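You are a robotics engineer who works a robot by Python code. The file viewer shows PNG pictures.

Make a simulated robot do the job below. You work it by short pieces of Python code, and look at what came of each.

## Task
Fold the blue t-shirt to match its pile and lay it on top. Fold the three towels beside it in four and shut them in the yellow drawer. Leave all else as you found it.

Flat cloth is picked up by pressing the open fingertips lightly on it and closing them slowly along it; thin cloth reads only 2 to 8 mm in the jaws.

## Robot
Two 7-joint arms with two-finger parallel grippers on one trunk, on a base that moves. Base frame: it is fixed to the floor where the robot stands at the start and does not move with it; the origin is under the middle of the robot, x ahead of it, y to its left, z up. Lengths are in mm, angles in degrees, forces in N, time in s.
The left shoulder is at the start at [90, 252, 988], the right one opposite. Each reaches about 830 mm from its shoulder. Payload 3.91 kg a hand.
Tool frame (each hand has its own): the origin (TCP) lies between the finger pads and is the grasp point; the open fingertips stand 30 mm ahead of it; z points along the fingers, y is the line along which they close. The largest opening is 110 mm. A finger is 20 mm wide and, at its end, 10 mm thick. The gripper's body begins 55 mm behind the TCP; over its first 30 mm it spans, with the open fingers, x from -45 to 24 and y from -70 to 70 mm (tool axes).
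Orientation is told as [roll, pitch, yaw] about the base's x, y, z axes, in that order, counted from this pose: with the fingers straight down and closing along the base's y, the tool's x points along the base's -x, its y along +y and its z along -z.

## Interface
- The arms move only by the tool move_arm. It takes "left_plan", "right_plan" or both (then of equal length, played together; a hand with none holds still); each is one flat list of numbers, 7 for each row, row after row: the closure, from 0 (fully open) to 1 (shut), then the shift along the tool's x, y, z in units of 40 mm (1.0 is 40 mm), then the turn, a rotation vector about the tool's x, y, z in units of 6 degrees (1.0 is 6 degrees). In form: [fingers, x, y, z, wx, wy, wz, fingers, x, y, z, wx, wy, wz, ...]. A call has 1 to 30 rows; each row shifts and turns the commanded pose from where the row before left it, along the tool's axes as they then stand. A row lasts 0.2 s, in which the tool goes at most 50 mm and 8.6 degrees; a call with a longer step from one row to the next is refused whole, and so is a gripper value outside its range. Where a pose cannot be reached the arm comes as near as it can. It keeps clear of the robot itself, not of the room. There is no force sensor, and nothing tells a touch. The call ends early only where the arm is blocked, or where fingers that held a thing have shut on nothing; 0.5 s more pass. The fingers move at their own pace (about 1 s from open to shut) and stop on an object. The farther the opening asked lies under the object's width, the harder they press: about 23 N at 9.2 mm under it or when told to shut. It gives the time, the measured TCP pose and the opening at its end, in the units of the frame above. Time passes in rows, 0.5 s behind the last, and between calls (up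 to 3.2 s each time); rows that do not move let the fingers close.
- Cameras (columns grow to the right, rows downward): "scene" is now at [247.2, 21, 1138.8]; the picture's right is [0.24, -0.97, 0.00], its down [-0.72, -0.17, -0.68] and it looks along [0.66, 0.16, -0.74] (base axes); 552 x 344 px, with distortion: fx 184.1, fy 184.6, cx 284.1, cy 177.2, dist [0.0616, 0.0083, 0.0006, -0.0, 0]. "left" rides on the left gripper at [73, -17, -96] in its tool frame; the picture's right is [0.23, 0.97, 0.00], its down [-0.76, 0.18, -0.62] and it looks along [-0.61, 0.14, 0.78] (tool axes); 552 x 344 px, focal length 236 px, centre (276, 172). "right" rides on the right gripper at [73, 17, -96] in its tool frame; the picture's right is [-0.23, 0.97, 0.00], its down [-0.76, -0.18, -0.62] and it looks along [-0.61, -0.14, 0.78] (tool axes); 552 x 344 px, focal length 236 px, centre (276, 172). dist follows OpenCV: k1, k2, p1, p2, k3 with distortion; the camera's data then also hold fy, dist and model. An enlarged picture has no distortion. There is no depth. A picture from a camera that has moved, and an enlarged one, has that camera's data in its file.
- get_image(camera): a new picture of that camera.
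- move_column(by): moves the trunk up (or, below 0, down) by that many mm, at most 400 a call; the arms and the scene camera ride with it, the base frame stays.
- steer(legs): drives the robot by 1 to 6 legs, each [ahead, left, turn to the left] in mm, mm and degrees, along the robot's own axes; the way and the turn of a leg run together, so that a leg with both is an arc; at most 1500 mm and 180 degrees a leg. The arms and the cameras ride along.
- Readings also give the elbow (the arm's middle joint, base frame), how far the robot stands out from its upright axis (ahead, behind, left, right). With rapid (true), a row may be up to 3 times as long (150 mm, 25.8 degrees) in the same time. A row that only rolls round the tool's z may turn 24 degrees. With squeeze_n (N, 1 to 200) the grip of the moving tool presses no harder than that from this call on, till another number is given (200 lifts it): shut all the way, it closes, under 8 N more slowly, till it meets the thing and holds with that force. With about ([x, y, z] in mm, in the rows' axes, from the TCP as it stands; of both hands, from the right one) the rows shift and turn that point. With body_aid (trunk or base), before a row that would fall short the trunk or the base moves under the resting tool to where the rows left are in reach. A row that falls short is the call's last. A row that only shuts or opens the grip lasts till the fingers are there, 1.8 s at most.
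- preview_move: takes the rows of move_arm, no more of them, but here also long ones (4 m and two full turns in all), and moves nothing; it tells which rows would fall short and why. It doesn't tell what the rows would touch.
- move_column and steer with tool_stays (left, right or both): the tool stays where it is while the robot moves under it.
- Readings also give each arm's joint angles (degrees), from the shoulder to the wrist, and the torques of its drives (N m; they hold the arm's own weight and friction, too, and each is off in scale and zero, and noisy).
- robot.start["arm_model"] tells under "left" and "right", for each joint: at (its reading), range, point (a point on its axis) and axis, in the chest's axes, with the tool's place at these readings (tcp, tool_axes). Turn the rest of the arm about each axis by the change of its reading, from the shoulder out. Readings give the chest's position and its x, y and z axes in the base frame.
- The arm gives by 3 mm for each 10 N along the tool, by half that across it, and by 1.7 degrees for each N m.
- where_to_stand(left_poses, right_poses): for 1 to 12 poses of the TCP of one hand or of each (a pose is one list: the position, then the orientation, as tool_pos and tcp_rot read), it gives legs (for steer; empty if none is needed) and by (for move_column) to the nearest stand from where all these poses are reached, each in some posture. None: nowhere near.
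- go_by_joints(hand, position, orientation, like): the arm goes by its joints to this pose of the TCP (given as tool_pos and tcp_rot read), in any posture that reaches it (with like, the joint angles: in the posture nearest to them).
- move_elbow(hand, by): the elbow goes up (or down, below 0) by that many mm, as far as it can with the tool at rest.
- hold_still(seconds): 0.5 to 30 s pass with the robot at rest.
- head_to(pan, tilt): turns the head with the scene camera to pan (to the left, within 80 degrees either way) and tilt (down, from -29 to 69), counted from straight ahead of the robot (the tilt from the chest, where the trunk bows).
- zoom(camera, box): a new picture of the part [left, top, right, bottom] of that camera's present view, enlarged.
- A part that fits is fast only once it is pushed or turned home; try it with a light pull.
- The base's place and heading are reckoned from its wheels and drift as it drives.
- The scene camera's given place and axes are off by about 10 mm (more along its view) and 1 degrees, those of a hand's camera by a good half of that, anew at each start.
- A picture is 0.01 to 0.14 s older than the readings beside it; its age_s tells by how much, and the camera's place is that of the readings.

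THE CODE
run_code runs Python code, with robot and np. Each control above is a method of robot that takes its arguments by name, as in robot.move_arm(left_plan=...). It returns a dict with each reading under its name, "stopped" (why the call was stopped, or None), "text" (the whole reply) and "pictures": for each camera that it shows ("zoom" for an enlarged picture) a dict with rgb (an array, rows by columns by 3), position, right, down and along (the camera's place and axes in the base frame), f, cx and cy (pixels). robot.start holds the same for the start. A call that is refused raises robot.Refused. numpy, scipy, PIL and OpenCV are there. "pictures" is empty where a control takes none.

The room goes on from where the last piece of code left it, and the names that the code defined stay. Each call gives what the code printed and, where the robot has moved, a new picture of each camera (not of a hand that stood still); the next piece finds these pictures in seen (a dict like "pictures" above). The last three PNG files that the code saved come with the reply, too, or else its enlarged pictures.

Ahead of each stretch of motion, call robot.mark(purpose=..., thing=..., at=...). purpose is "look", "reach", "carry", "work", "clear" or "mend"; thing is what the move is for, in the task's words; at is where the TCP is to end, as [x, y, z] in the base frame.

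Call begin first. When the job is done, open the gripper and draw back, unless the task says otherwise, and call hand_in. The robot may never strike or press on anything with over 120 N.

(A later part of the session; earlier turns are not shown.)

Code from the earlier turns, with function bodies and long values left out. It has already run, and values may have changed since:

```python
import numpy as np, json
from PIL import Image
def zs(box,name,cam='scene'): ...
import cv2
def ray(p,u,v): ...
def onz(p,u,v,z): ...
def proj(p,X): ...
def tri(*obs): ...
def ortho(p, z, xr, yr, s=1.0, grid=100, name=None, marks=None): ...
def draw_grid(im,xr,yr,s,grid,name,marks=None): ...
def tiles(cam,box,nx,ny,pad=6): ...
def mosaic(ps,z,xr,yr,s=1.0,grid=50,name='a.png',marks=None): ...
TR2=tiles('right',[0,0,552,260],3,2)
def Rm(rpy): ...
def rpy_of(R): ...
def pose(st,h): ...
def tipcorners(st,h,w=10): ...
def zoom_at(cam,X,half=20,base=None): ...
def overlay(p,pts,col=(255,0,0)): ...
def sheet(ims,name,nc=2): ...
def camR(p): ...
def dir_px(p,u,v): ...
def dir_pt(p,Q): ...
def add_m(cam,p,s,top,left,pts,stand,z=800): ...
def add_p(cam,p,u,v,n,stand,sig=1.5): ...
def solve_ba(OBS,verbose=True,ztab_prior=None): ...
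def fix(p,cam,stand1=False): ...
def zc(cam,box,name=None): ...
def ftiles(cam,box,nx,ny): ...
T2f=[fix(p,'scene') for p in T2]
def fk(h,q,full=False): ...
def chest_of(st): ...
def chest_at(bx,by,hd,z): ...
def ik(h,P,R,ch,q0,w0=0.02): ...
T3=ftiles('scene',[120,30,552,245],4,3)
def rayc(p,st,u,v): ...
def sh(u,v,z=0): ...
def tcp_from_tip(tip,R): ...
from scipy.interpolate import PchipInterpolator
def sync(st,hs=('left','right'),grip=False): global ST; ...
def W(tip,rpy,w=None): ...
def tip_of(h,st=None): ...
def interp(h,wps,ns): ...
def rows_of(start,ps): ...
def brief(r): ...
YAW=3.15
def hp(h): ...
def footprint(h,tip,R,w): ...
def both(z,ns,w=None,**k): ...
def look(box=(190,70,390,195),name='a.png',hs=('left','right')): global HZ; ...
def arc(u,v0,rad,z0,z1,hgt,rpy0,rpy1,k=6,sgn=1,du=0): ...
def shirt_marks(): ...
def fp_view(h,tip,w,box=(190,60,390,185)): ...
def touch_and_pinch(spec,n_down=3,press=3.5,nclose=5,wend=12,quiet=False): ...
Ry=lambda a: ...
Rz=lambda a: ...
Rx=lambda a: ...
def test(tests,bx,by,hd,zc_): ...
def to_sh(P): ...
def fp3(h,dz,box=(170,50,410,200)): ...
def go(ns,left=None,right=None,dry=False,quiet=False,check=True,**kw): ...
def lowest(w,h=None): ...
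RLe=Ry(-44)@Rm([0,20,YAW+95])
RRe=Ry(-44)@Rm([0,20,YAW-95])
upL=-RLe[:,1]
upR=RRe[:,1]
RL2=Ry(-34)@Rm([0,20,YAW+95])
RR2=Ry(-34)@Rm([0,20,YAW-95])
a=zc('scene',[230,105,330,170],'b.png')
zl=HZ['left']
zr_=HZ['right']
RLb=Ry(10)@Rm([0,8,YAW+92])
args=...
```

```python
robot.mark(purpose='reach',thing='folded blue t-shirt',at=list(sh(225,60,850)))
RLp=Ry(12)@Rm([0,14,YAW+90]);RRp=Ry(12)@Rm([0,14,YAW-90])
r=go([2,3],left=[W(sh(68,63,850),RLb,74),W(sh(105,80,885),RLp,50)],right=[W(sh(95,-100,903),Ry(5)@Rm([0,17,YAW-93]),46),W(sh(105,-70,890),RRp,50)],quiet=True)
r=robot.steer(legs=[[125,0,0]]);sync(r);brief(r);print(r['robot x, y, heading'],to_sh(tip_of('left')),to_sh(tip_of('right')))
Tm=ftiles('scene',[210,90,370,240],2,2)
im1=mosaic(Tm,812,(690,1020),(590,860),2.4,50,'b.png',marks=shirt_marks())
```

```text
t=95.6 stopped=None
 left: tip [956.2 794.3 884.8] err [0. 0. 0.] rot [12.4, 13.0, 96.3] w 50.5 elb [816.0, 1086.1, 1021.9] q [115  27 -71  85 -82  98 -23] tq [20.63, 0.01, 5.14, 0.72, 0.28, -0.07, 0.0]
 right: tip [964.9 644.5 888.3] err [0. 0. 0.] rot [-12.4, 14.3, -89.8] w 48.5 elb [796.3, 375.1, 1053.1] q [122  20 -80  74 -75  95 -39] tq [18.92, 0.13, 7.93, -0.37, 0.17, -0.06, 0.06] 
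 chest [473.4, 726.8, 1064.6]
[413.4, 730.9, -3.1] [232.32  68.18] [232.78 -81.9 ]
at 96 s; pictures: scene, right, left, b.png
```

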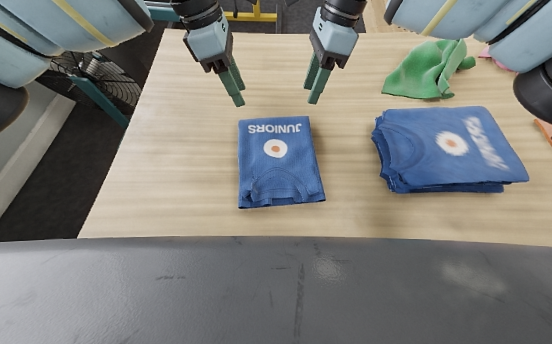

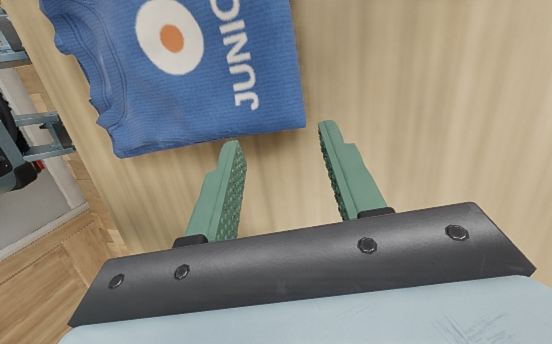

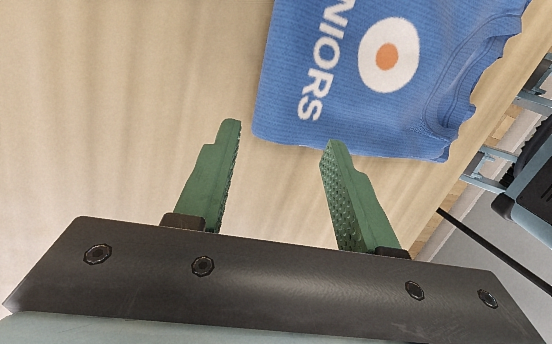

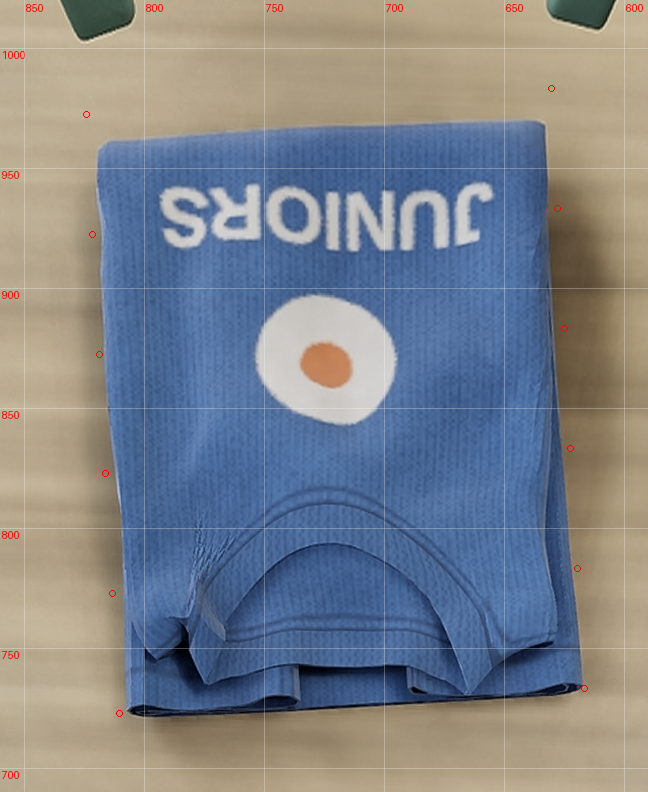

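```python
zl=zc('left',[230,0,490,170]);zr_=zc('right',[60,0,320,170]);zsn=zc('scene',[225,108,335,215]);
sheet([zl['rgb'],zr_['rgb'],zsn['rgb']],'a.png')
for n,p in (('l',zl),('r',zr_),('s',zsn)): print(p['position'])
```

```text
a.png cell 552 347
[1006.99  752.   1008.77]
[1006.38  688.59 1023.37]
[ 618.85  718.47 1198.06]
at 96 s; pictures: a.png
```

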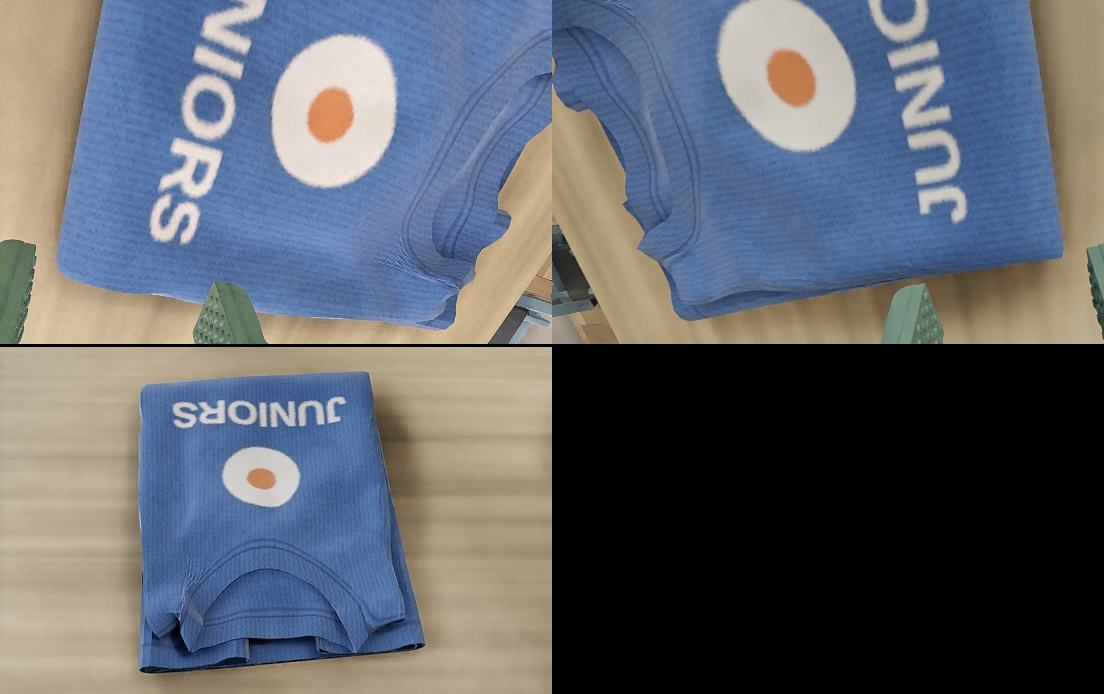

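```python
print('logo',tri((zl,331,115),(zsn,261,478-347)),tri((zr_,791-552,78),(zsn,261,478-347)))
print('J',tri((zr_,963-552,222),(zsn,345,398-347)), 'S', tri((zl,155,238),(zsn,175,404-347)))
for uv in((57,262),(80,130),(100,10)): print('L fold',to_sh(onz(zl,*uv,805)))
for uv in((1063-552,256),(1048-552,120),(1030-552,5)): print('R fold',to_sh(onz(zr_,*uv,811)))
```

```text
logo (array([863. , 724.5, 820.1]), [0.6, 0.6]) (array([862.6, 725.1, 821.2]), [1.3, 1.3])
J (array([929.3, 657.6, 827.2]), [0.6, 0.6]) S (array([925.8, 788.2, 829.3]), [0.3, 0.3])
L fold [234.17  87.28]
L fold [234.72  32.12]
L fold [235.44  -8.15]
R fold [234.92 -91.59]
R fold [238.62 -35.21]
R fold [239.24   4.53]
at 96 s; pictures: none, as the robot has not moved
```

```python
RLp=Ry(12)@Rm([0,18,YAW+90]);RRp=Ry(12)@Rm([0,18,YAW-90])
r=go([3,3,1],left=[W(sh(218,61,840),RLp,48),W(sh(217,60,808),RLp),W(sh(217,60,800),RLp)],right=[W(sh(220,-65,846),RRp,48),W(sh(219,-64,814),RRp),W(sh(219,-64,806),RRp)])
look((150,40,430,215))
```

```text
t=97.2 stopped=None
 left: tip [941.6 785.4 805. ] err [0.2 0.1 5. ] rot [12.1, 17.1, 96.8] w 47.5 elb [801.9, 1102.0, 972.8] q [106  29 -73  90 -87  88 -25] tq [14.4, 0.28, 2.76, 1.48, 0.12, 0.02, 0.04]
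 right: tip [950.  661.6 812.3] err [-0.2 -0.1  6.3] rot [-12.0, 18.5, -90.6] w 48.0 elb [788.9, 364.9, 1005.0] q [113  22 -82  78 -79  85 -38] tq [13.0, -0.72, 4.03, 0.28, -0.35, -0.07, 0.12] 
 chest [471.6, 727.1, 1065.1]
a.png cell 552 344
at 98 s; pictures: scene, right, left, a.png
```

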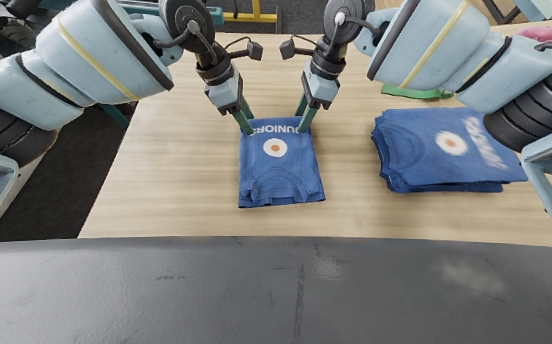

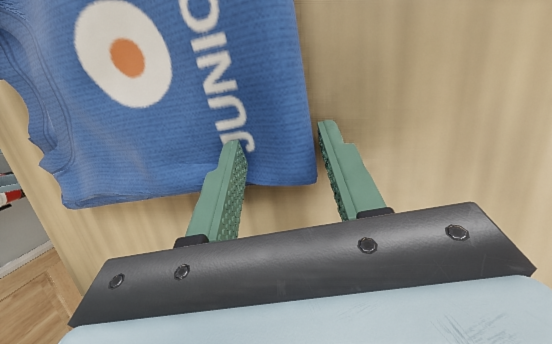

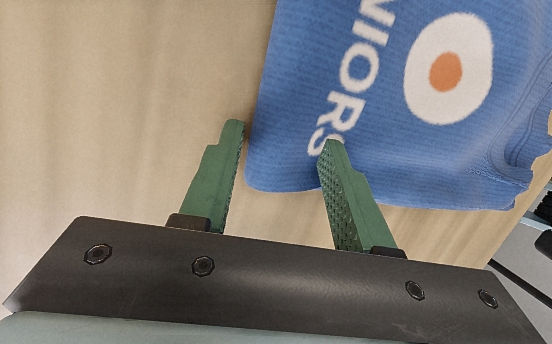

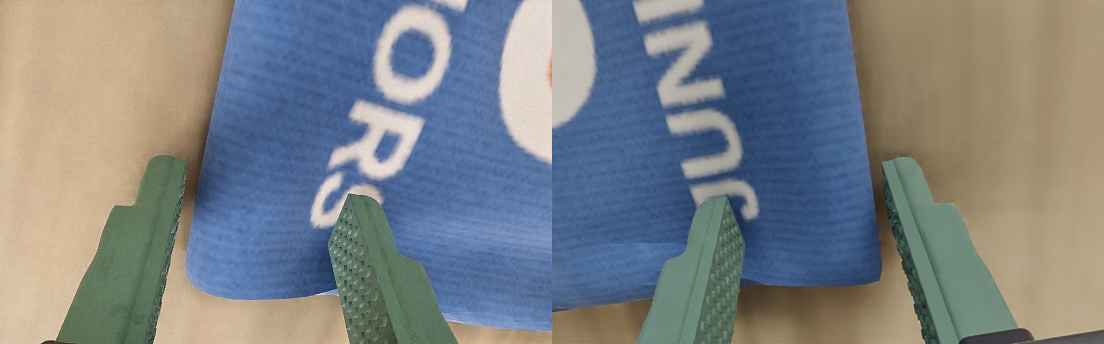

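```python
RLq=Ry(21)@Rm([0,18,YAW+90]);RRq=Ry(21)@Rm([0,18,YAW-90])
r=go([6,2,1],left=[W(sh(205,60,799.5),RLq,20),W(sh(200,60,799),RLq,0),None],right=[W(sh(207,-64,806),RRq,20),W(sh(202,-64,805.5),RRq,0),None])
look((150,40,430,215))
```

```text
t=99.7 stopped=None
 left: tip [925.8 783.5 804.3] err [ 1.4 -0.9  5.3] rot [21.6, 15.9, 99.4] w 8.5 elb [804.9, 1091.2, 968.1] q [105  27 -72  85 -81  92 -25] tq [14.81, -0.05, 2.54, 1.41, -0.02, 0.42, 0.02]
 right: tip [934.3 660.4 811.4] err [ 1.1 -0.3  5.9] rot [-21.9, 18.3, -93.5] w 7.5 elb [791.9, 375.9, 999.1] q [112  20 -81  73 -73  91 -39] tq [13.57, -1.19, 3.84, 0.87, -0.27, 0.13, 0.05] 
 chest [472.3, 726.7, 1064.9]
a.png cell 552 344
at 100 s; pictures: scene, right, left, a.png
```

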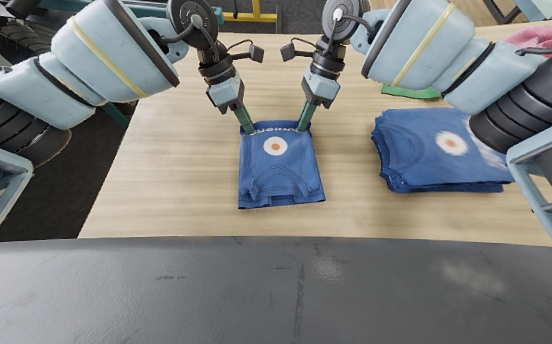

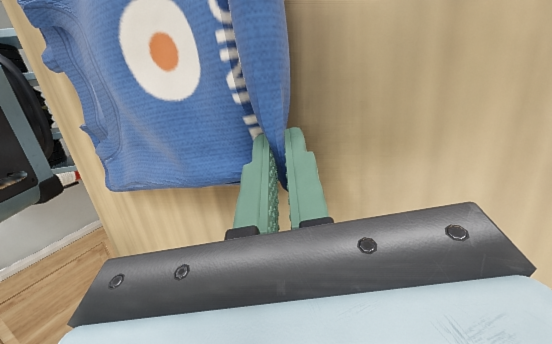

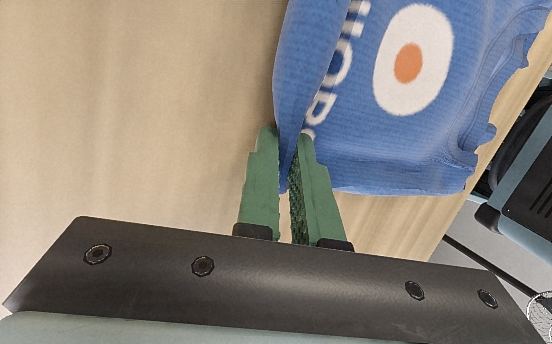

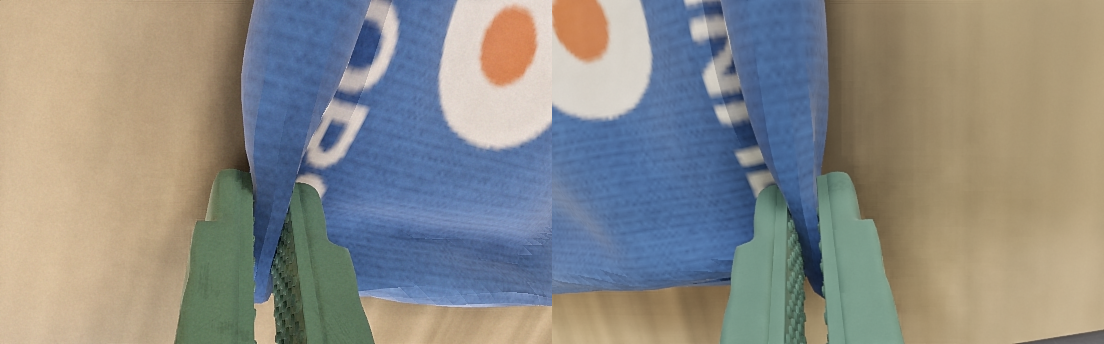

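```python
def pair(mid,psi,sep,tilt=0,lean=18,dzr=6):
    "two hands on an edge; psi = heading of the pull direction (outer normal); left hand is on its left"
    n=Rz(psi);l=n@[0,1,0]
    RL=n@Ry(tilt)@Rm([0,lean,90]);RR=n@Ry(tilt)@Rm([0,lean,-90])
    return (np.array(mid)+l*sep/2,RL),(np.array(mid)-l*sep/2+[0,0,dzr],RR)
def score(poses,bx,by,hd,zc_,verbose=False):
    ch=chest_at(bx,by,hd,zc_);sc=0
    for h,tip,R in poses:
        q0=np.array([108,25,-85,85,-100,85,-60.])
        q,e,er,el=ik(h,tcp_from_tip(tip,R),R,ch,q0)
        wr=ch[1].T@(tcp_from_tip(tip,R)-190*R[:,2]-ch[0])
        pen=max(e+3*er,0)*2+max(0,-5-q[1])+max(0,40-q[3])+max(0,q[3]-132)+max(0,abs(q[5])-105)+max(0,260-wr[0])*(abs(wr[1])<300)*0.5+max(0,930-el[2])*.3
        sc+=pen
        if verbose: print(h,np.round(tip),round(e,1),q.round(),el.round(),wr.round(),round(pen,1))
    return sc
poses=[]
for mid,tl in(((846,505,1055),0),((846,270,868),15)):
    a,b=pair(mid,-91,124,tl);poses+=[('left',*a),('right',*b)]
res=[]
for hd in(-3,-20,-35,-50):
    for bx in(340,390,440):
        for by in(300,380,460,540,620,700):
            res.append((score(poses,bx,by,hd,1150),bx,by,hd))
res.sort();print(np.array(res[:10]))
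score(poses,*res[0][1:],1150,True)
```

```text
[[ 64.94 440.   620.   -50.  ]
 [ 72.07 390.   620.   -50.  ]
 [ 76.68 440.   540.   -35.  ]
 [ 81.83 390.   540.   -35.  ]
 [ 86.25 440.   460.   -20.  ]
 [110.56 440.   540.   -50.  ]
 [113.2  390.   460.   -20.  ]
 [123.2  390.   300.    -3.  ]
 [126.95 440.   380.    -3.  ]
 [129.15 440.   460.   -35.  ]]
left [ 908.  504. 1055.] 0.0 [117.  64. -70. 113. -62. 105. -75.] [1000.  791. 1158.] [308. 335. 270.] 0.5
right [ 784.  506. 1061.] 0.0 [122. -15. -72. 100. -97.  97.  64.] [ 571.  247. 1190.] [151. 139. 203.] 64.4
left [908. 269. 868.] 0.0 [105.  13. -81.  48. -85. 104. -92.] [ 916.  516. 1086.] [590. 149. 187.] 0.1
right [784. 271. 874.] 0.0 [  95.   19.  -76.   95. -102.   77.   26.] [ 423.  127. 1037.] [433. -48. 121.] 0.0
at 100 s; pictures: none, as the robot has not moved
```

```python
def pair2(mid,psi,sep,tilt,lL,lR,dzr=6):
    a,_=pair(mid,psi,sep,tilt,lL,dzr);_,b=pair(mid,psi,sep,tilt,lR,dzr);return a,b
poses=[]
for mid,tl,lL,lR in(((846,500,1050),8,26,10),((846,270,868),12,14,22)):
    a,b=pair2(mid,-91,124,tl,lL,lR);poses+=[('left',*a),('right',*b)]
res=[]
for zt in(1130,1190):
  for hd in(-20,-30,-40,-50):
    for bx in(360,400,440):
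        for by in(440,490,540,590,640):
            res.append((score(poses,bx,by,hd,zt),bx,by,hd,zt))
res.sort();print(np.array(res[:12]))
score(poses,*res[0][1:],True)
```

```text
[[  15.21  440.    640.    -50.   1190.  ]
 [  23.09  440.    590.    -40.   1190.  ]
 [  30.61  400.    440.    -20.   1190.  ]
 [  33.72  360.    540.    -40.   1190.  ]
 [  34.02  400.    590.    -50.   1190.  ]
 [  34.33  400.    490.    -30.   1190.  ]
 [  35.33  440.    540.    -30.   1190.  ]
 [  35.7   400.    540.    -40.   1190.  ]
 [  37.56  360.    490.    -30.   1190.  ]
 [  37.74  440.    590.    -50.   1190.  ]
 [  43.07  440.    540.    -40.   1190.  ]
 [  43.69  400.    640.    -50.   1130.  ]]
left [ 908.  499. 1050.] 0.0 [109.  56. -75. 101. -62. 107. -77.] [ 999.  771. 1179.] [408. 323. 222.] 1.6
right [ 784.  501. 1056.] 0.0 [116.  -8. -79.  95. -88.  88.  56.] [ 547.  242. 1214.] [243. 126. 183.] 11.9
left [908. 269. 868.] 0.0 [ 99.   7. -83.  38. -90.  98. -98.] [ 885.  520. 1116.] [620. 131. 124.] 1.7
right [784. 271. 874.] 0.0 [  86.   20.  -75.   93. -110.   72.   22.] [ 402.  158. 1051.] [461. -64.  58.] 0.0
at 100 s; pictures: none, as the robot has not moved
```

```python
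robot.mark(purpose='carry',thing='folded blue t-shirt',at=[908,270,895])
r=robot.move_column(by=125);sync(r);brief(r)
def base_of(st): b=st['robot x, y, heading'];return np.array([b[0],b[1],0]),b[2]
b0,h0=base_of(r)
B1=np.array([430,590,0.]);H1=-42
mid_rel=Rz(-H1)@(np.array([846,530,1060])-B1)
mid=b0+Rz(h0)@mid_rel;psi=-91-H1+h0;print(mid,psi)
a1,b1=pair2([860,750,1025],0,124,12,19,17);a2,b2=pair2(mid,psi,124,8,24,12)
args=dict(ns=[5,9],left=[W(*a1),W(*a2)],right=[W(*b1),W(*b2)])
P=go(**args,dry=True)
print([round(np.linalg.norm((l[0]+30*l[1][:,2])-(q[0]+30*q[1][:,2])),1) for l,q in zip(P['left'],P['right'])])
```

```text
t=102.4 stopped=None
 left: tip [925.6 783.8 922.4] err [0. 0. 0.] rot [21.9, 15.8, 99.3] w 7.8 elb [782.1, 1072.0, 1090.9] q [ 93  24 -70  76 -83  94 -30] tq [21.26, 0.58, 5.08, 2.55, 0.43, 0.06, 0.09]
 right: tip [933.2 661.2 928.7] err [0. 0. 0.] rot [-22.3, 18.1, -93.8] w 7.2 elb [768.9, 403.1, 1112.9] q [ 98  15 -76  63 -78  96 -44] tq [20.07, -0.34, 7.11, 1.68, 0.37, 0.09, 0.08] 
 chest [444.7, 728.2, 1190.0]
[ 775.33  945.44 1060.  ] -52.1
left max step 31.8 5.7
right max step 39.5 5.7
every row is in reach
[np.float64(123.8), np.float64(124.3), np.float64(124.5), np.float64(124.3), np.float64(124.1), np.float64(123.7), np.float64(122.4), np.float64(120.6), np.float64(118.7), np.float64(117.0), np.float64(116.2), np.float64(116.7), np.float64(119.2), np.float64(124.1)]
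at 103 s; pictures: scene, right, left
```

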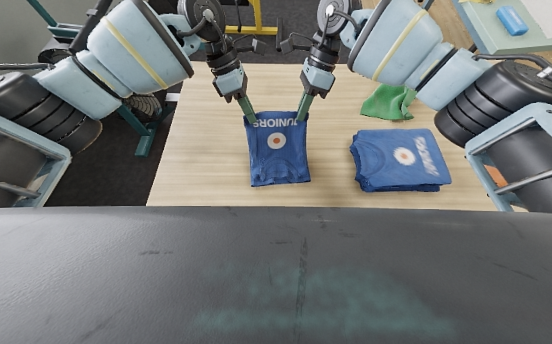

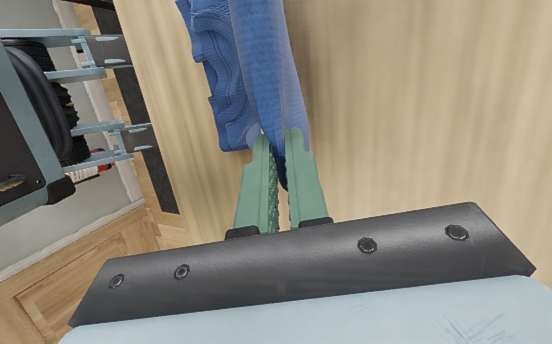

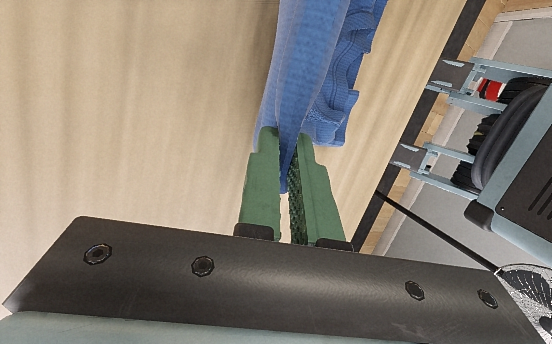

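```python
def pair_path(keys,ns,sep=124):
    "keys: list of (mid,psi,tilt,lL,lR) incl. start; returns per-row waypoints"
    t=np.concatenate([[0],np.cumsum(ns)]);K=np.array([[*k[0],*k[1:]] for k in keys],float)
    F=PchipInterpolator(t,K)(np.arange(1,t[-1]+1));L=[];R=[]
    for f in F:
        a,b=pair2(f[:3],f[3],sep,f[4],f[5],f[6]);L.append(W(*a));R.append(W(*b))
    return dict(ns=[1]*len(F),left=L,right=R)
m0=(tip_of('left')+tip_of('right'))/2-[0,0,3]
args=pair_path([(m0,3.3,21,18,18),([905,735,1030],0,12,19,17),(mid,psi,8,24,12)],[5,11])
r=go(**args)
def leg_to(st,bx,by,hd):
    b,h=base_of(st);th=hd-h;d=Rz(-h-th/2)@(np.array([bx,by,0])-b)/np.sinc(np.radians(th/2)/np.pi)
    return [float(d[0]),float(d[1]),float(th)]
lg=leg_to(r,430,590,-42);print(lg)
r=robot.steer(legs=[lg]);sync(r);brief(r);print(r['robot x, y, heading'])
```

```text
t=109.3 stopped=None
 left: tip [ 820.6  984.7 1061.5] err [-3.6  1.2  1.5] rot [9.1, 23.5, 41.9] w 7.5 elb [696.1, 1230.1, 1190.0] q [113  56 -77 104 -61 110 -82] tq [15.67, -0.14, 5.24, -0.78, 0.34, 0.06, 0.01]
 right: tip [ 724.8  907.9 1066.2] err [-1.6  0.6  0.2] rot [-7.7, 12.0, -143.4] w 7.0 elb [770.9, 560.0, 1229.1] q [120 -12 -79  97 -90  87  70] tq [13.18, 0.4, 8.75, -1.27, -0.2, -0.24, 0.16] 
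 chest [444.4, 728.4, 1188.5]
[70.33827887478749, -126.32732538372571, -38.9]
t=112.2 stopped=None
 left: tip [ 907.3  534.6 1061.4] err [0. 0. 0.] rot [8.6, 23.4, 3.4] w 7.5 elb [961.1, 806.1, 1189.9] q [113  57 -77 104 -61 109 -82] tq [15.85, -0.51, 5.25, -0.95, 0.33, 0.11, 0.02]
 right: tip [ 784.3  533.7 1066.1] err [0. 0. 0.] rot [-7.8, 12.0, 177.8] w 7.0 elb [603.9, 233.0, 1228.8] q [120 -12 -79  97 -90  87  70] tq [13.6, 1.32, 8.06, -1.99, -0.18, -0.21, 0.19] 
 chest [453.0, 566.7, 1188.5]
[431.3, 587.1, -41.5]
at 113 s; pictures: scene, right, left
```

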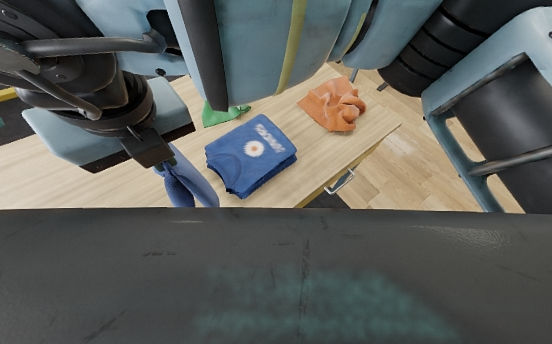

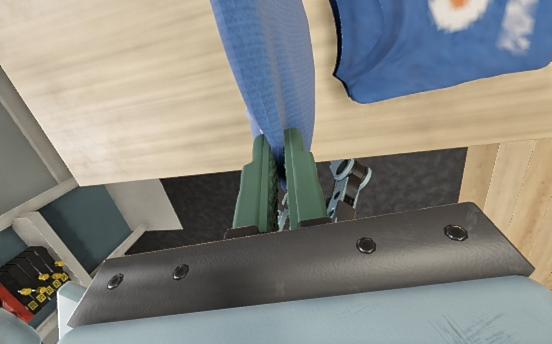

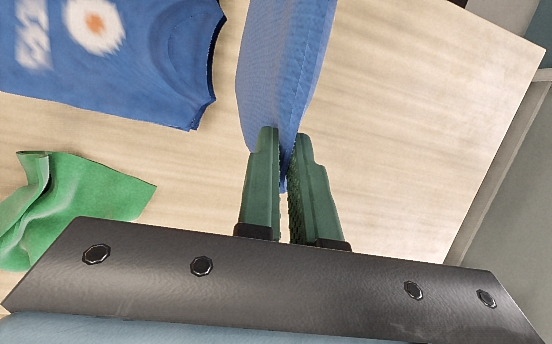

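```python
pm=[(748,459,0),(943,454,0),(936,241,0),(748,248,0),(900,478,0),(840,344,0)]
ims=[]
for cam,box,zz in(('scene',[190,100,310,210],851),('left',[0,0,260,170],850),('right',[310,0,552,150],855)):
    T=ftiles(cam,box,1,1);mosaic(T,zz,(700,1000),(190,560),1.4,50,'a.png',marks=pm);ims.append(Image.open('a.png').copy())
ims.append(zc('scene',[135,135,245,215])['rgb'])
sheet(ims,'a.png')
```

```text
a.png cell 552 420
at 115 s; pictures: a.png
```

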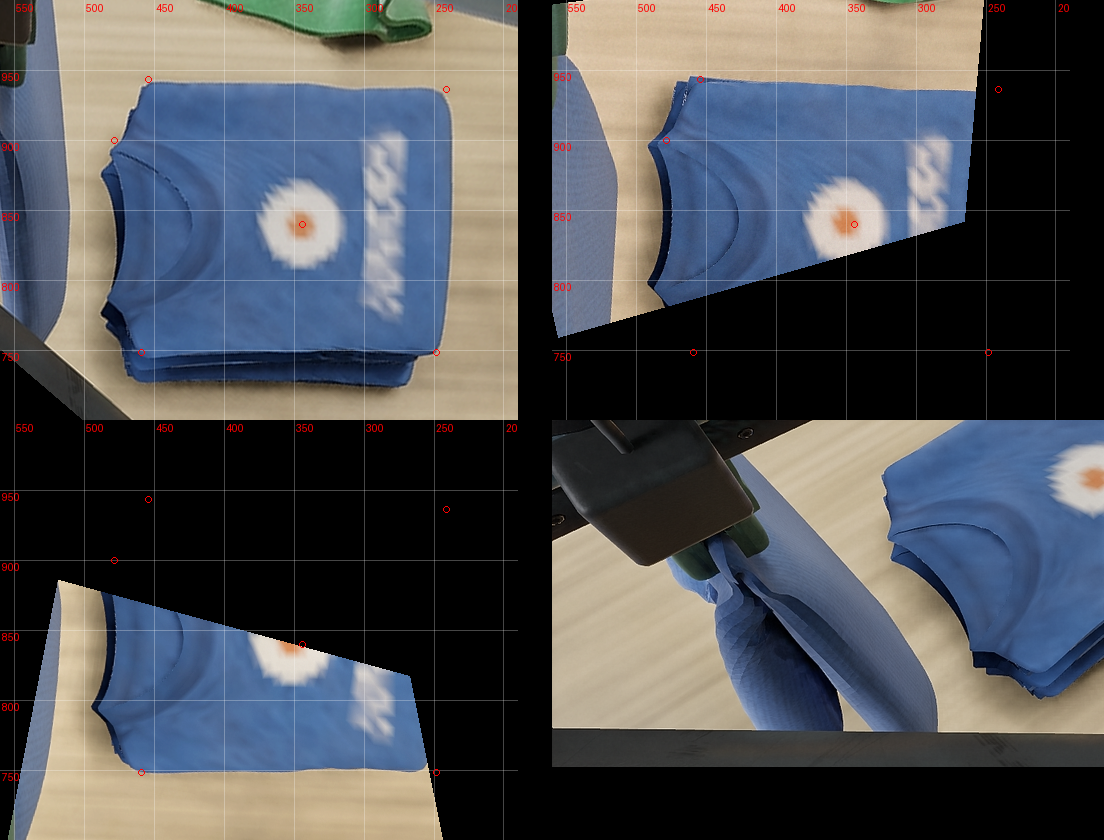

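```python
m0=(tip_of('left')+tip_of('right'))/2-[0,0,3]
keys=[(m0,-90.4,8,24,12),([845,480,1050],-91,9,23,13),([845,430,1015],-91,10,21,15),([845,380,970],-91,12,19,17),([845,330,918],-91,15,17,19)]
args=pair_path(keys,[4,3,3,3])
r=go(**args)
a=zc('scene',[150,80,330,215],'a.png')
```

```text
t=118.2 stopped=None
 left: tip [906.9 329.2 918. ] err [-0.1  0.3  0. ] rot [15.3, 16.3, 3.5] w 7.5 elb [920.9, 577.8, 1149.8] q [107  16 -91  61 -77 101 -91] tq [22.64, -0.2, 4.46, -0.07, 0.03, 0.08, 0.04]
 right: tip [782.9 330.8 924.4] err [-0.1 -0.2  0.4] rot [-15.6, 18.3, 173.8] w 7.0 elb [470.9, 84.0, 1115.9] q [ 100   22  -86  109 -105   69   49] tq [15.8, -0.83, 7.92, 1.08, 0.03, -0.28, 0.04] 
 chest [453.0, 567.0, 1188.3]
at 118 s; pictures: scene, right, left, a.png
```

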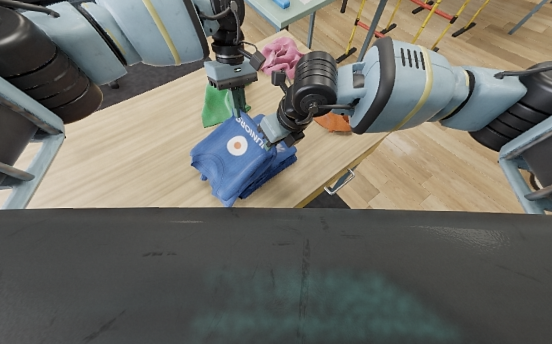

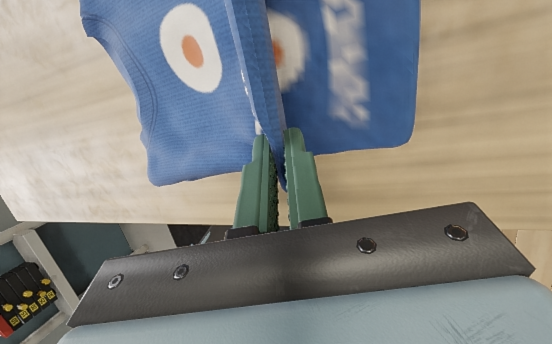

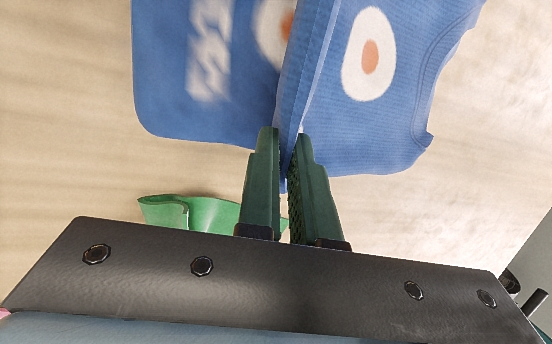

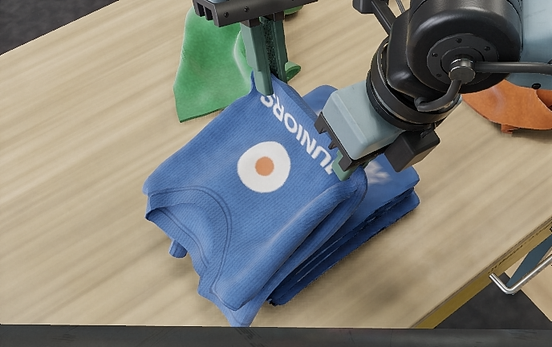

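```python
keys=[([845,330,918],-91,15,17,19),([845,296,888],-91,18,16,20),([845,279,868],-91,20,16,20)]
args=pair_path(keys,[3,3])
r=go(**args)
ims=[]
for cam,box,zz in(('scene',[175,100,310,215],860),('left',[130,0,520,230],860),('right',[50,0,440,230],865)):
    T=ftiles(cam,box,1,1);mosaic(T,zz,(700,1000),(190,560),1.4,50,'a.png',marks=pm);ims.append(Image.open('a.png').copy())
ims.append(zc('scene',[175,100,310,215])['rgb'])
sheet(ims,'a.png')
```

```text
t=119.9 stopped=None
 left: tip [906.4 280.4 871.3] err [-0.6  2.5  3.3] rot [20.5, 14.9, 4.5] w 8.0 elb [817.9, 473.0, 1124.9] q [ 102   -9  -96   16  -82  104 -111] tq [22.67, -1.23, 1.14, -0.62, -0.03, -0.16, -0.02]
 right: tip [782.5 280.3 876.7] err [-0.5  0.2  2.7] rot [-21.2, 19.0, 171.9] w 7.2 elb [430.9, 72.2, 1088.9] q [  94   29  -87  102 -101   60   35] tq [14.42, 1.39, 7.02, 1.23, -0.26, 0.15, 0.09] 
 chest [452.5, 567.9, 1189.5]
a.png cell 552 420
at 123 s; pictures: scene, right, left, a.png
```

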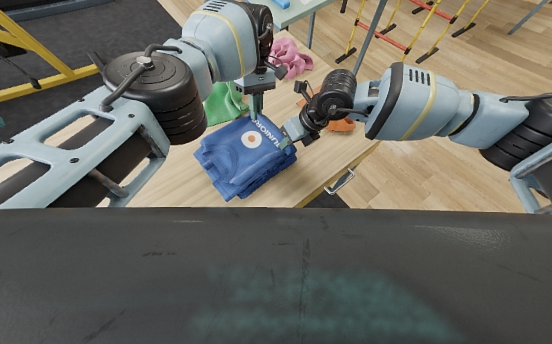

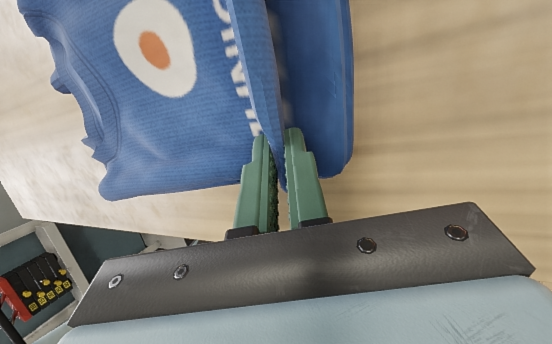

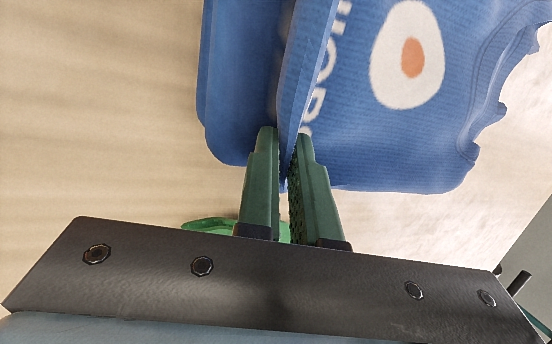

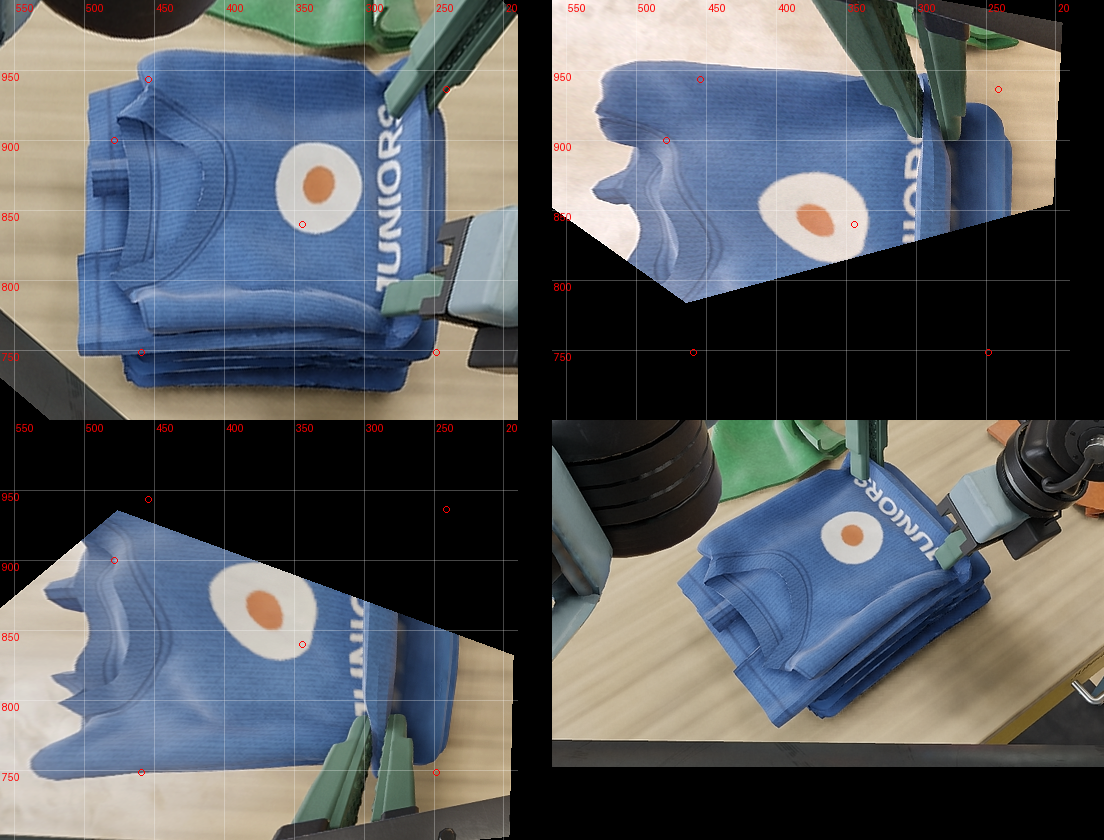

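```python
keys=[([845,279,868],-91,20,16,20),([844,263,872],-91,12,14,22)]
r=go(**pair_path(keys,[3]))
robot.mark(purpose='clear',thing='folded blue t-shirt',at=[905,250,960])
a1,b1=pair2([844,246,873],-91,124,6,12,24);a2,b2=pair2([838,246,935],-91,130,2,12,24)
r=go([4,3],left=[W(*a1,46),W(*a2,50)],right=[W(*b1,46),W(*b2,50)])
ims=[]
for cam,box,zz in(('scene',[175,100,310,215],865),('left',[130,0,520,230],865),('right',[50,0,440,230],870)):
    T=ftiles(cam,box,1,1);mosaic(T,zz,(700,1000),(190,560),1.4,50,'a.png',marks=pm);ims.append(Image.open('a.png').copy())
ims.append(zc('scene',[175,100,310,215])['rgb'])
sheet(ims,'a.png')
```

```text
t=128.6 stopped=None
 left: tip [905.9 264.1 874.8] err [-0.1  2.2  2.8] rot [12.4, 13.7, 1.7] w 7.8 elb [862.2, 507.1, 1132.1] q [ 104    0  -94   36  -81   96 -103] tq [23.79, 0.22, 3.09, -0.3, -0.02, -0.18, 0.03]
 right: tip [781.6 263.7 879.7] err [-0.4 -0.4  1.7] rot [-13.1, 21.4, 174.1] w 7.0 elb [431.1, 69.1, 1099.9] q [  96   29  -89  106 -109   63   40] tq [15.21, 0.88, 7.77, 0.49, -0.1, 0.12, 0.12] 
 chest [452.8, 567.6, 1189.3]
t=131.4 stopped=None
 left: tip [903.  245.3 937.6] err [-0.   0.4  2.6] rot [1.7, 12.0, -0.8] w 50.0 elb [898.1, 542.0, 1163.9] q [109   9 -90  54 -80  91 -95] tq [23.82, -0.89, 4.32, -0.3, 0.2, 0.09, 0.04]
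 right: tip [772.5 246.5 941.7] err [-0.5 -0.6  0.7] rot [-2.2, 23.9, 178.3] w 48.5 elb [433.0, 60.1, 1142.0] q [ 104   30  -88  113 -112   72   45] tq [15.52, -0.11, 8.37, 0.69, -0.41, -0.42, 0.12] 
 chest [453.1, 567.0, 1188.4]
a.png cell 552 420
at 131 s; pictures: scene, right, left, a.png
```

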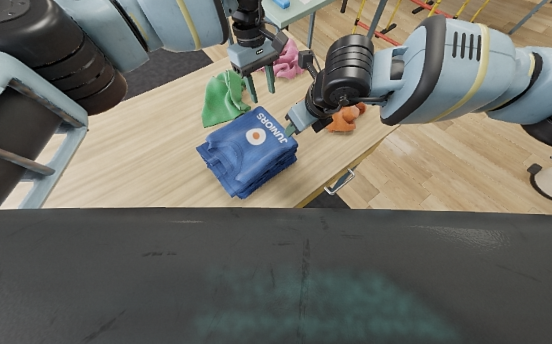

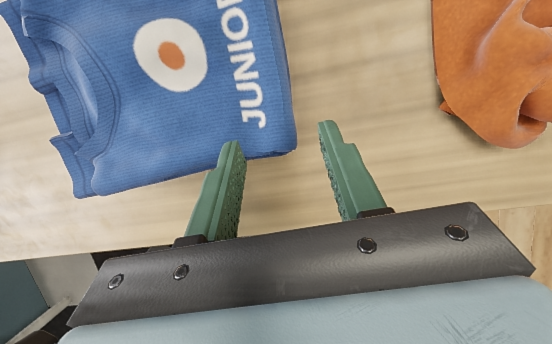

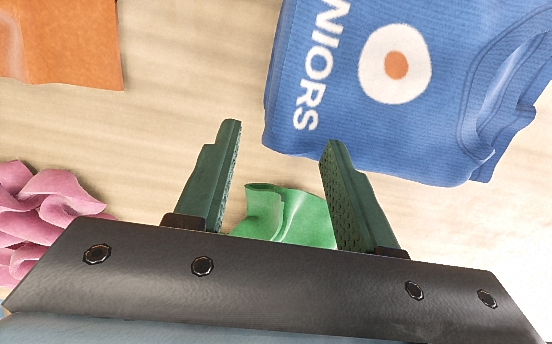

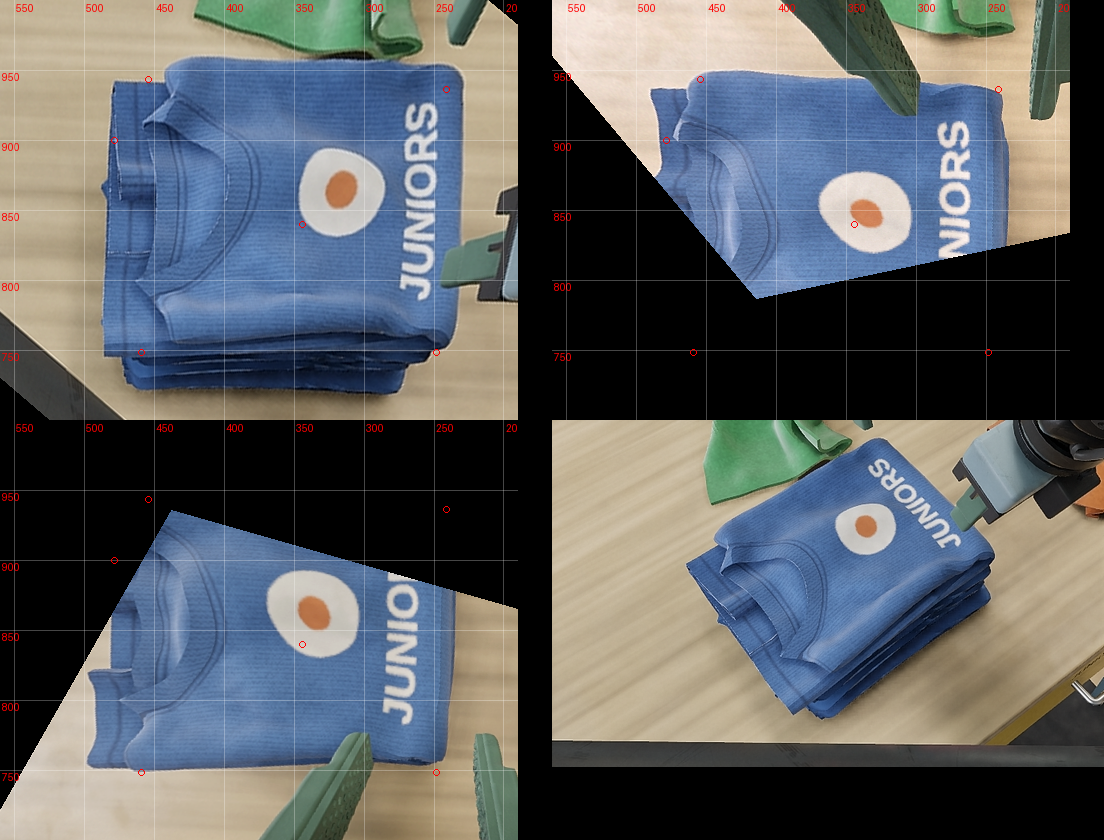

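```python
zl=zc('left',[260,0,552,200]);zr_=zc('right',[10,0,330,205]);zsn=zc('scene',[185,100,305,205]);
sheet([zl['rgb'],zr_['rgb'],zsn['rgb']],'a.png')
def dense_height(pa,pb,xr,yr,zs_,s=1.0,win=13):
    best=None
    sc=[]
    for z in zs_:
        A=cv2.cvtColor(ortho(pa,z,xr,yr,s),cv2.COLOR_RGB2GRAY).astype(np.float32);B=cv2.cvtColor(ortho(pb,z,xr,yr,s),cv2.COLOR_RGB2GRAY).astype(np.float32)
        f=lambda I:cv2.GaussianBlur(I,(0,0),win/2.5)
        ma,mb=f(A),f(B);c=(f(A*B)-ma*mb)/np.sqrt(np.maximum(f(A*A)-ma*ma,2)*np.maximum(f(B*B)-mb*mb,2));c[(A==0)|(B==0)]=-1;sc.append(c)
    sc=np.array(sc);return np.array(zs_)[sc.argmax(0)],sc.max(0)
Hh,Cc=dense_height(zl,zr_,(740,960),(220,500),np.arange(840,910,1.5),1.0)
H2,C2=dense_height(zsn,zr_,(740,960),(220,500),np.arange(840,910,1.5),1.0)
for Hx,Cx in((Hh,Cc),(H2,C2)):
    print('     ',np.arange(490,220,-20))
    for i in range(10,220,20): print(960-i,' '.join(f'{Hx[i,j]:4.0f}' if Cx[i,j]>.7 else '   .' for j in range(10,280,20)))
```

```text
a.png cell 552 347
      [490 470 450 430 410 390 370 350 330 310 290 270 250 230]
950    .    .    .    .    .    .    .    .    .    .    .    .    .    .
930    .    .    .    .    .    .    .    .    .    .    .    .    .    .
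910    .    .    .    .    .    .    .    .    .    .    .    .    .    .
890    .    .    .    .    .    .    .    .    .    .  840    .    .    .
870    .    .    .    .    .    .    .    .    .  909  900    .    .  840
850    .    .  842    .    .    .  874  884    .    .    .    .  850  840
830    .    .    .    .    .    .    .  885  891  902  909    .    .    .
810    .    .    .    .    .    .    .    .    .    .    .    .    .    .
790    .    .    .    .    .    .    .    .    .    .    .    .    .    .
770    .    .    .    .    .    .    .    .    .    .    .    .    .    .
750    .    .    .    .    .    .    .    .    .    .    .    .    .    .
      [490 470 450 430 410 390 370 350 330 310 290 270 250 230]
950    .    .    .    .    .    .    .    .    .    .    .    .    .    .
930    .    .    .    .    .    .    .    .    .    .    .    .    .    .
910    .    .    .    .    .    .    .  873    .  842    .    .    .    .
890  870    .    .    .    .    .    .    .  872    .    .    .    .    .
870    .    .    .    .    .    .    .    .  840  884    .    .    .    .
850  867    .    .    .  890    .    .    .    .  891  890    .    .  873
830  867    .    .    .    .    .    .  876  870    .    .    .    .    .
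810  876    .    .    .    .    .    .    .    .    .    .    .    .    .
790  874    .    .    .    .    .    .    .    .    .    .    .    .    .
770  874    .    .  850  872  868  870  870  885    .    .    .  878    .
750    .    .    .    .    .    .    .    .    .    .    .    .  840    .
at 131 s; pictures: a.png
```

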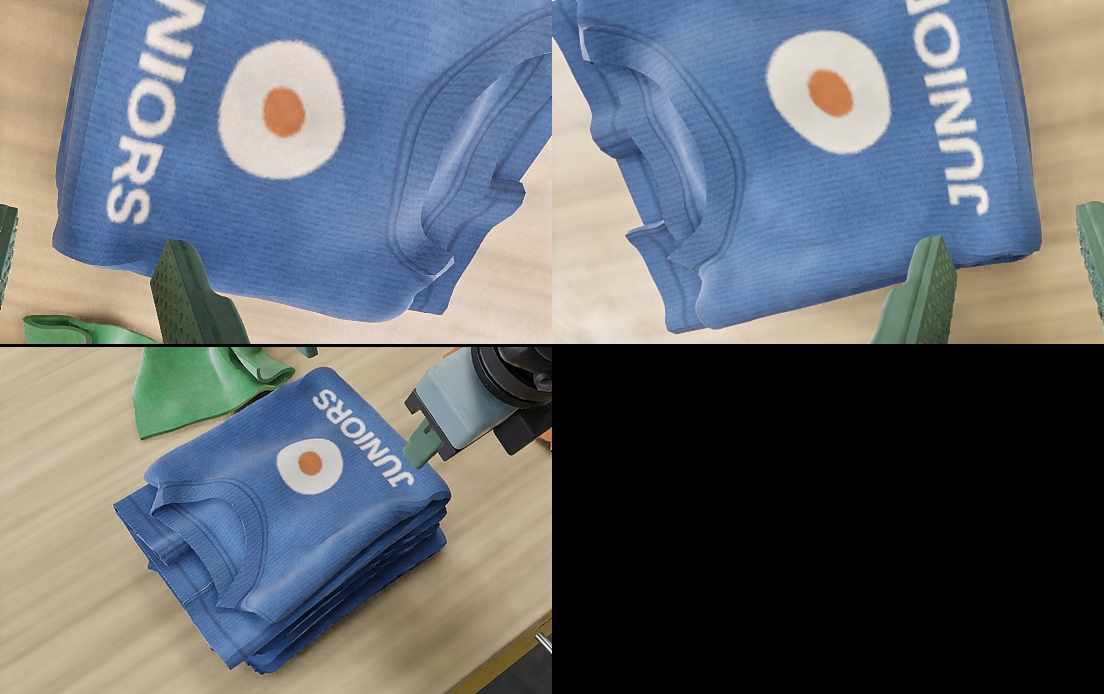

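```python
print('logo',tri((zl,283,111),(zsn,310,463-347)),tri((zr_,830-552,93),(zsn,310,463-347)))
print('J',tri((zr_,987-552,214),(zsn,414,481-347)), 'S', tri((zl,108,216),(zsn,326,391-347)))
print('hem near',tri((zr_,668-552,331),(zsn,230,669-347)),'hem far',tri((zl,446,314),(zsn,114,505-347)))
print('shoulder near',tri((zr_,712-552,328),(zsn,262,622-347)),'peak far',tri((zl,455,262),(zsn,151,512-347)))
print('collar front',tri((zl,470,90),(zsn,244,512-347)),tri((zr_,688-552,112),(zsn,244,512-347)))
```

```text
logo (array([848.4, 323.3, 886.8]), [1.0, 1.0]) (array([852.7, 324.7, 887.5]), [3.5, 3.5])
J (array([780.3, 264.3, 880.7]), [2.2, 2.2]) S (array([906.3, 260.9, 884.6]), [0.9, 0.9])
hem near (array([749.1, 488. , 873.1]), [6.8, 6.8]) hem far (array([931.2, 477.5, 876. ]), [0.2, 0.2])
shoulder near (array([752.7, 444.8, 887.3]), [0.6, 0.6]) peak far (array([899.7, 456.7, 879.9]), [1.0, 1.0])
collar front (array([830.8, 396.2, 897.2]), [7.1, 7.1]) (array([856.6, 398.7, 887.5]), [10.4, 10.4])
at 131 s; pictures: none, as the robot has not moved
```

```python
mosaic(T2f,810,(980,1330),(-200,450),2.0,50,'a.png')
TR2f=[fix(p,'right') for p in TR2]
a=zc('scene',[195,60,265,135]);b=zc('left',[0,150,130,290]);c=zc('left',[220,170,350,255]);d=zc('right',[420,0,552,160])
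sheet([a['rgb'],b['rgb'],c['rgb'],d['rgb']],'b.png')
sheet([TR2f[1]['rgb'],TR2f[3]['rgb'],T3[6]['rgb'],T3[9]['rgb']],'c.png')
```

```text
b.png cell 552 347
c.png cell 552 347
at 131 s; pictures: a.png, b.png, c.png
```

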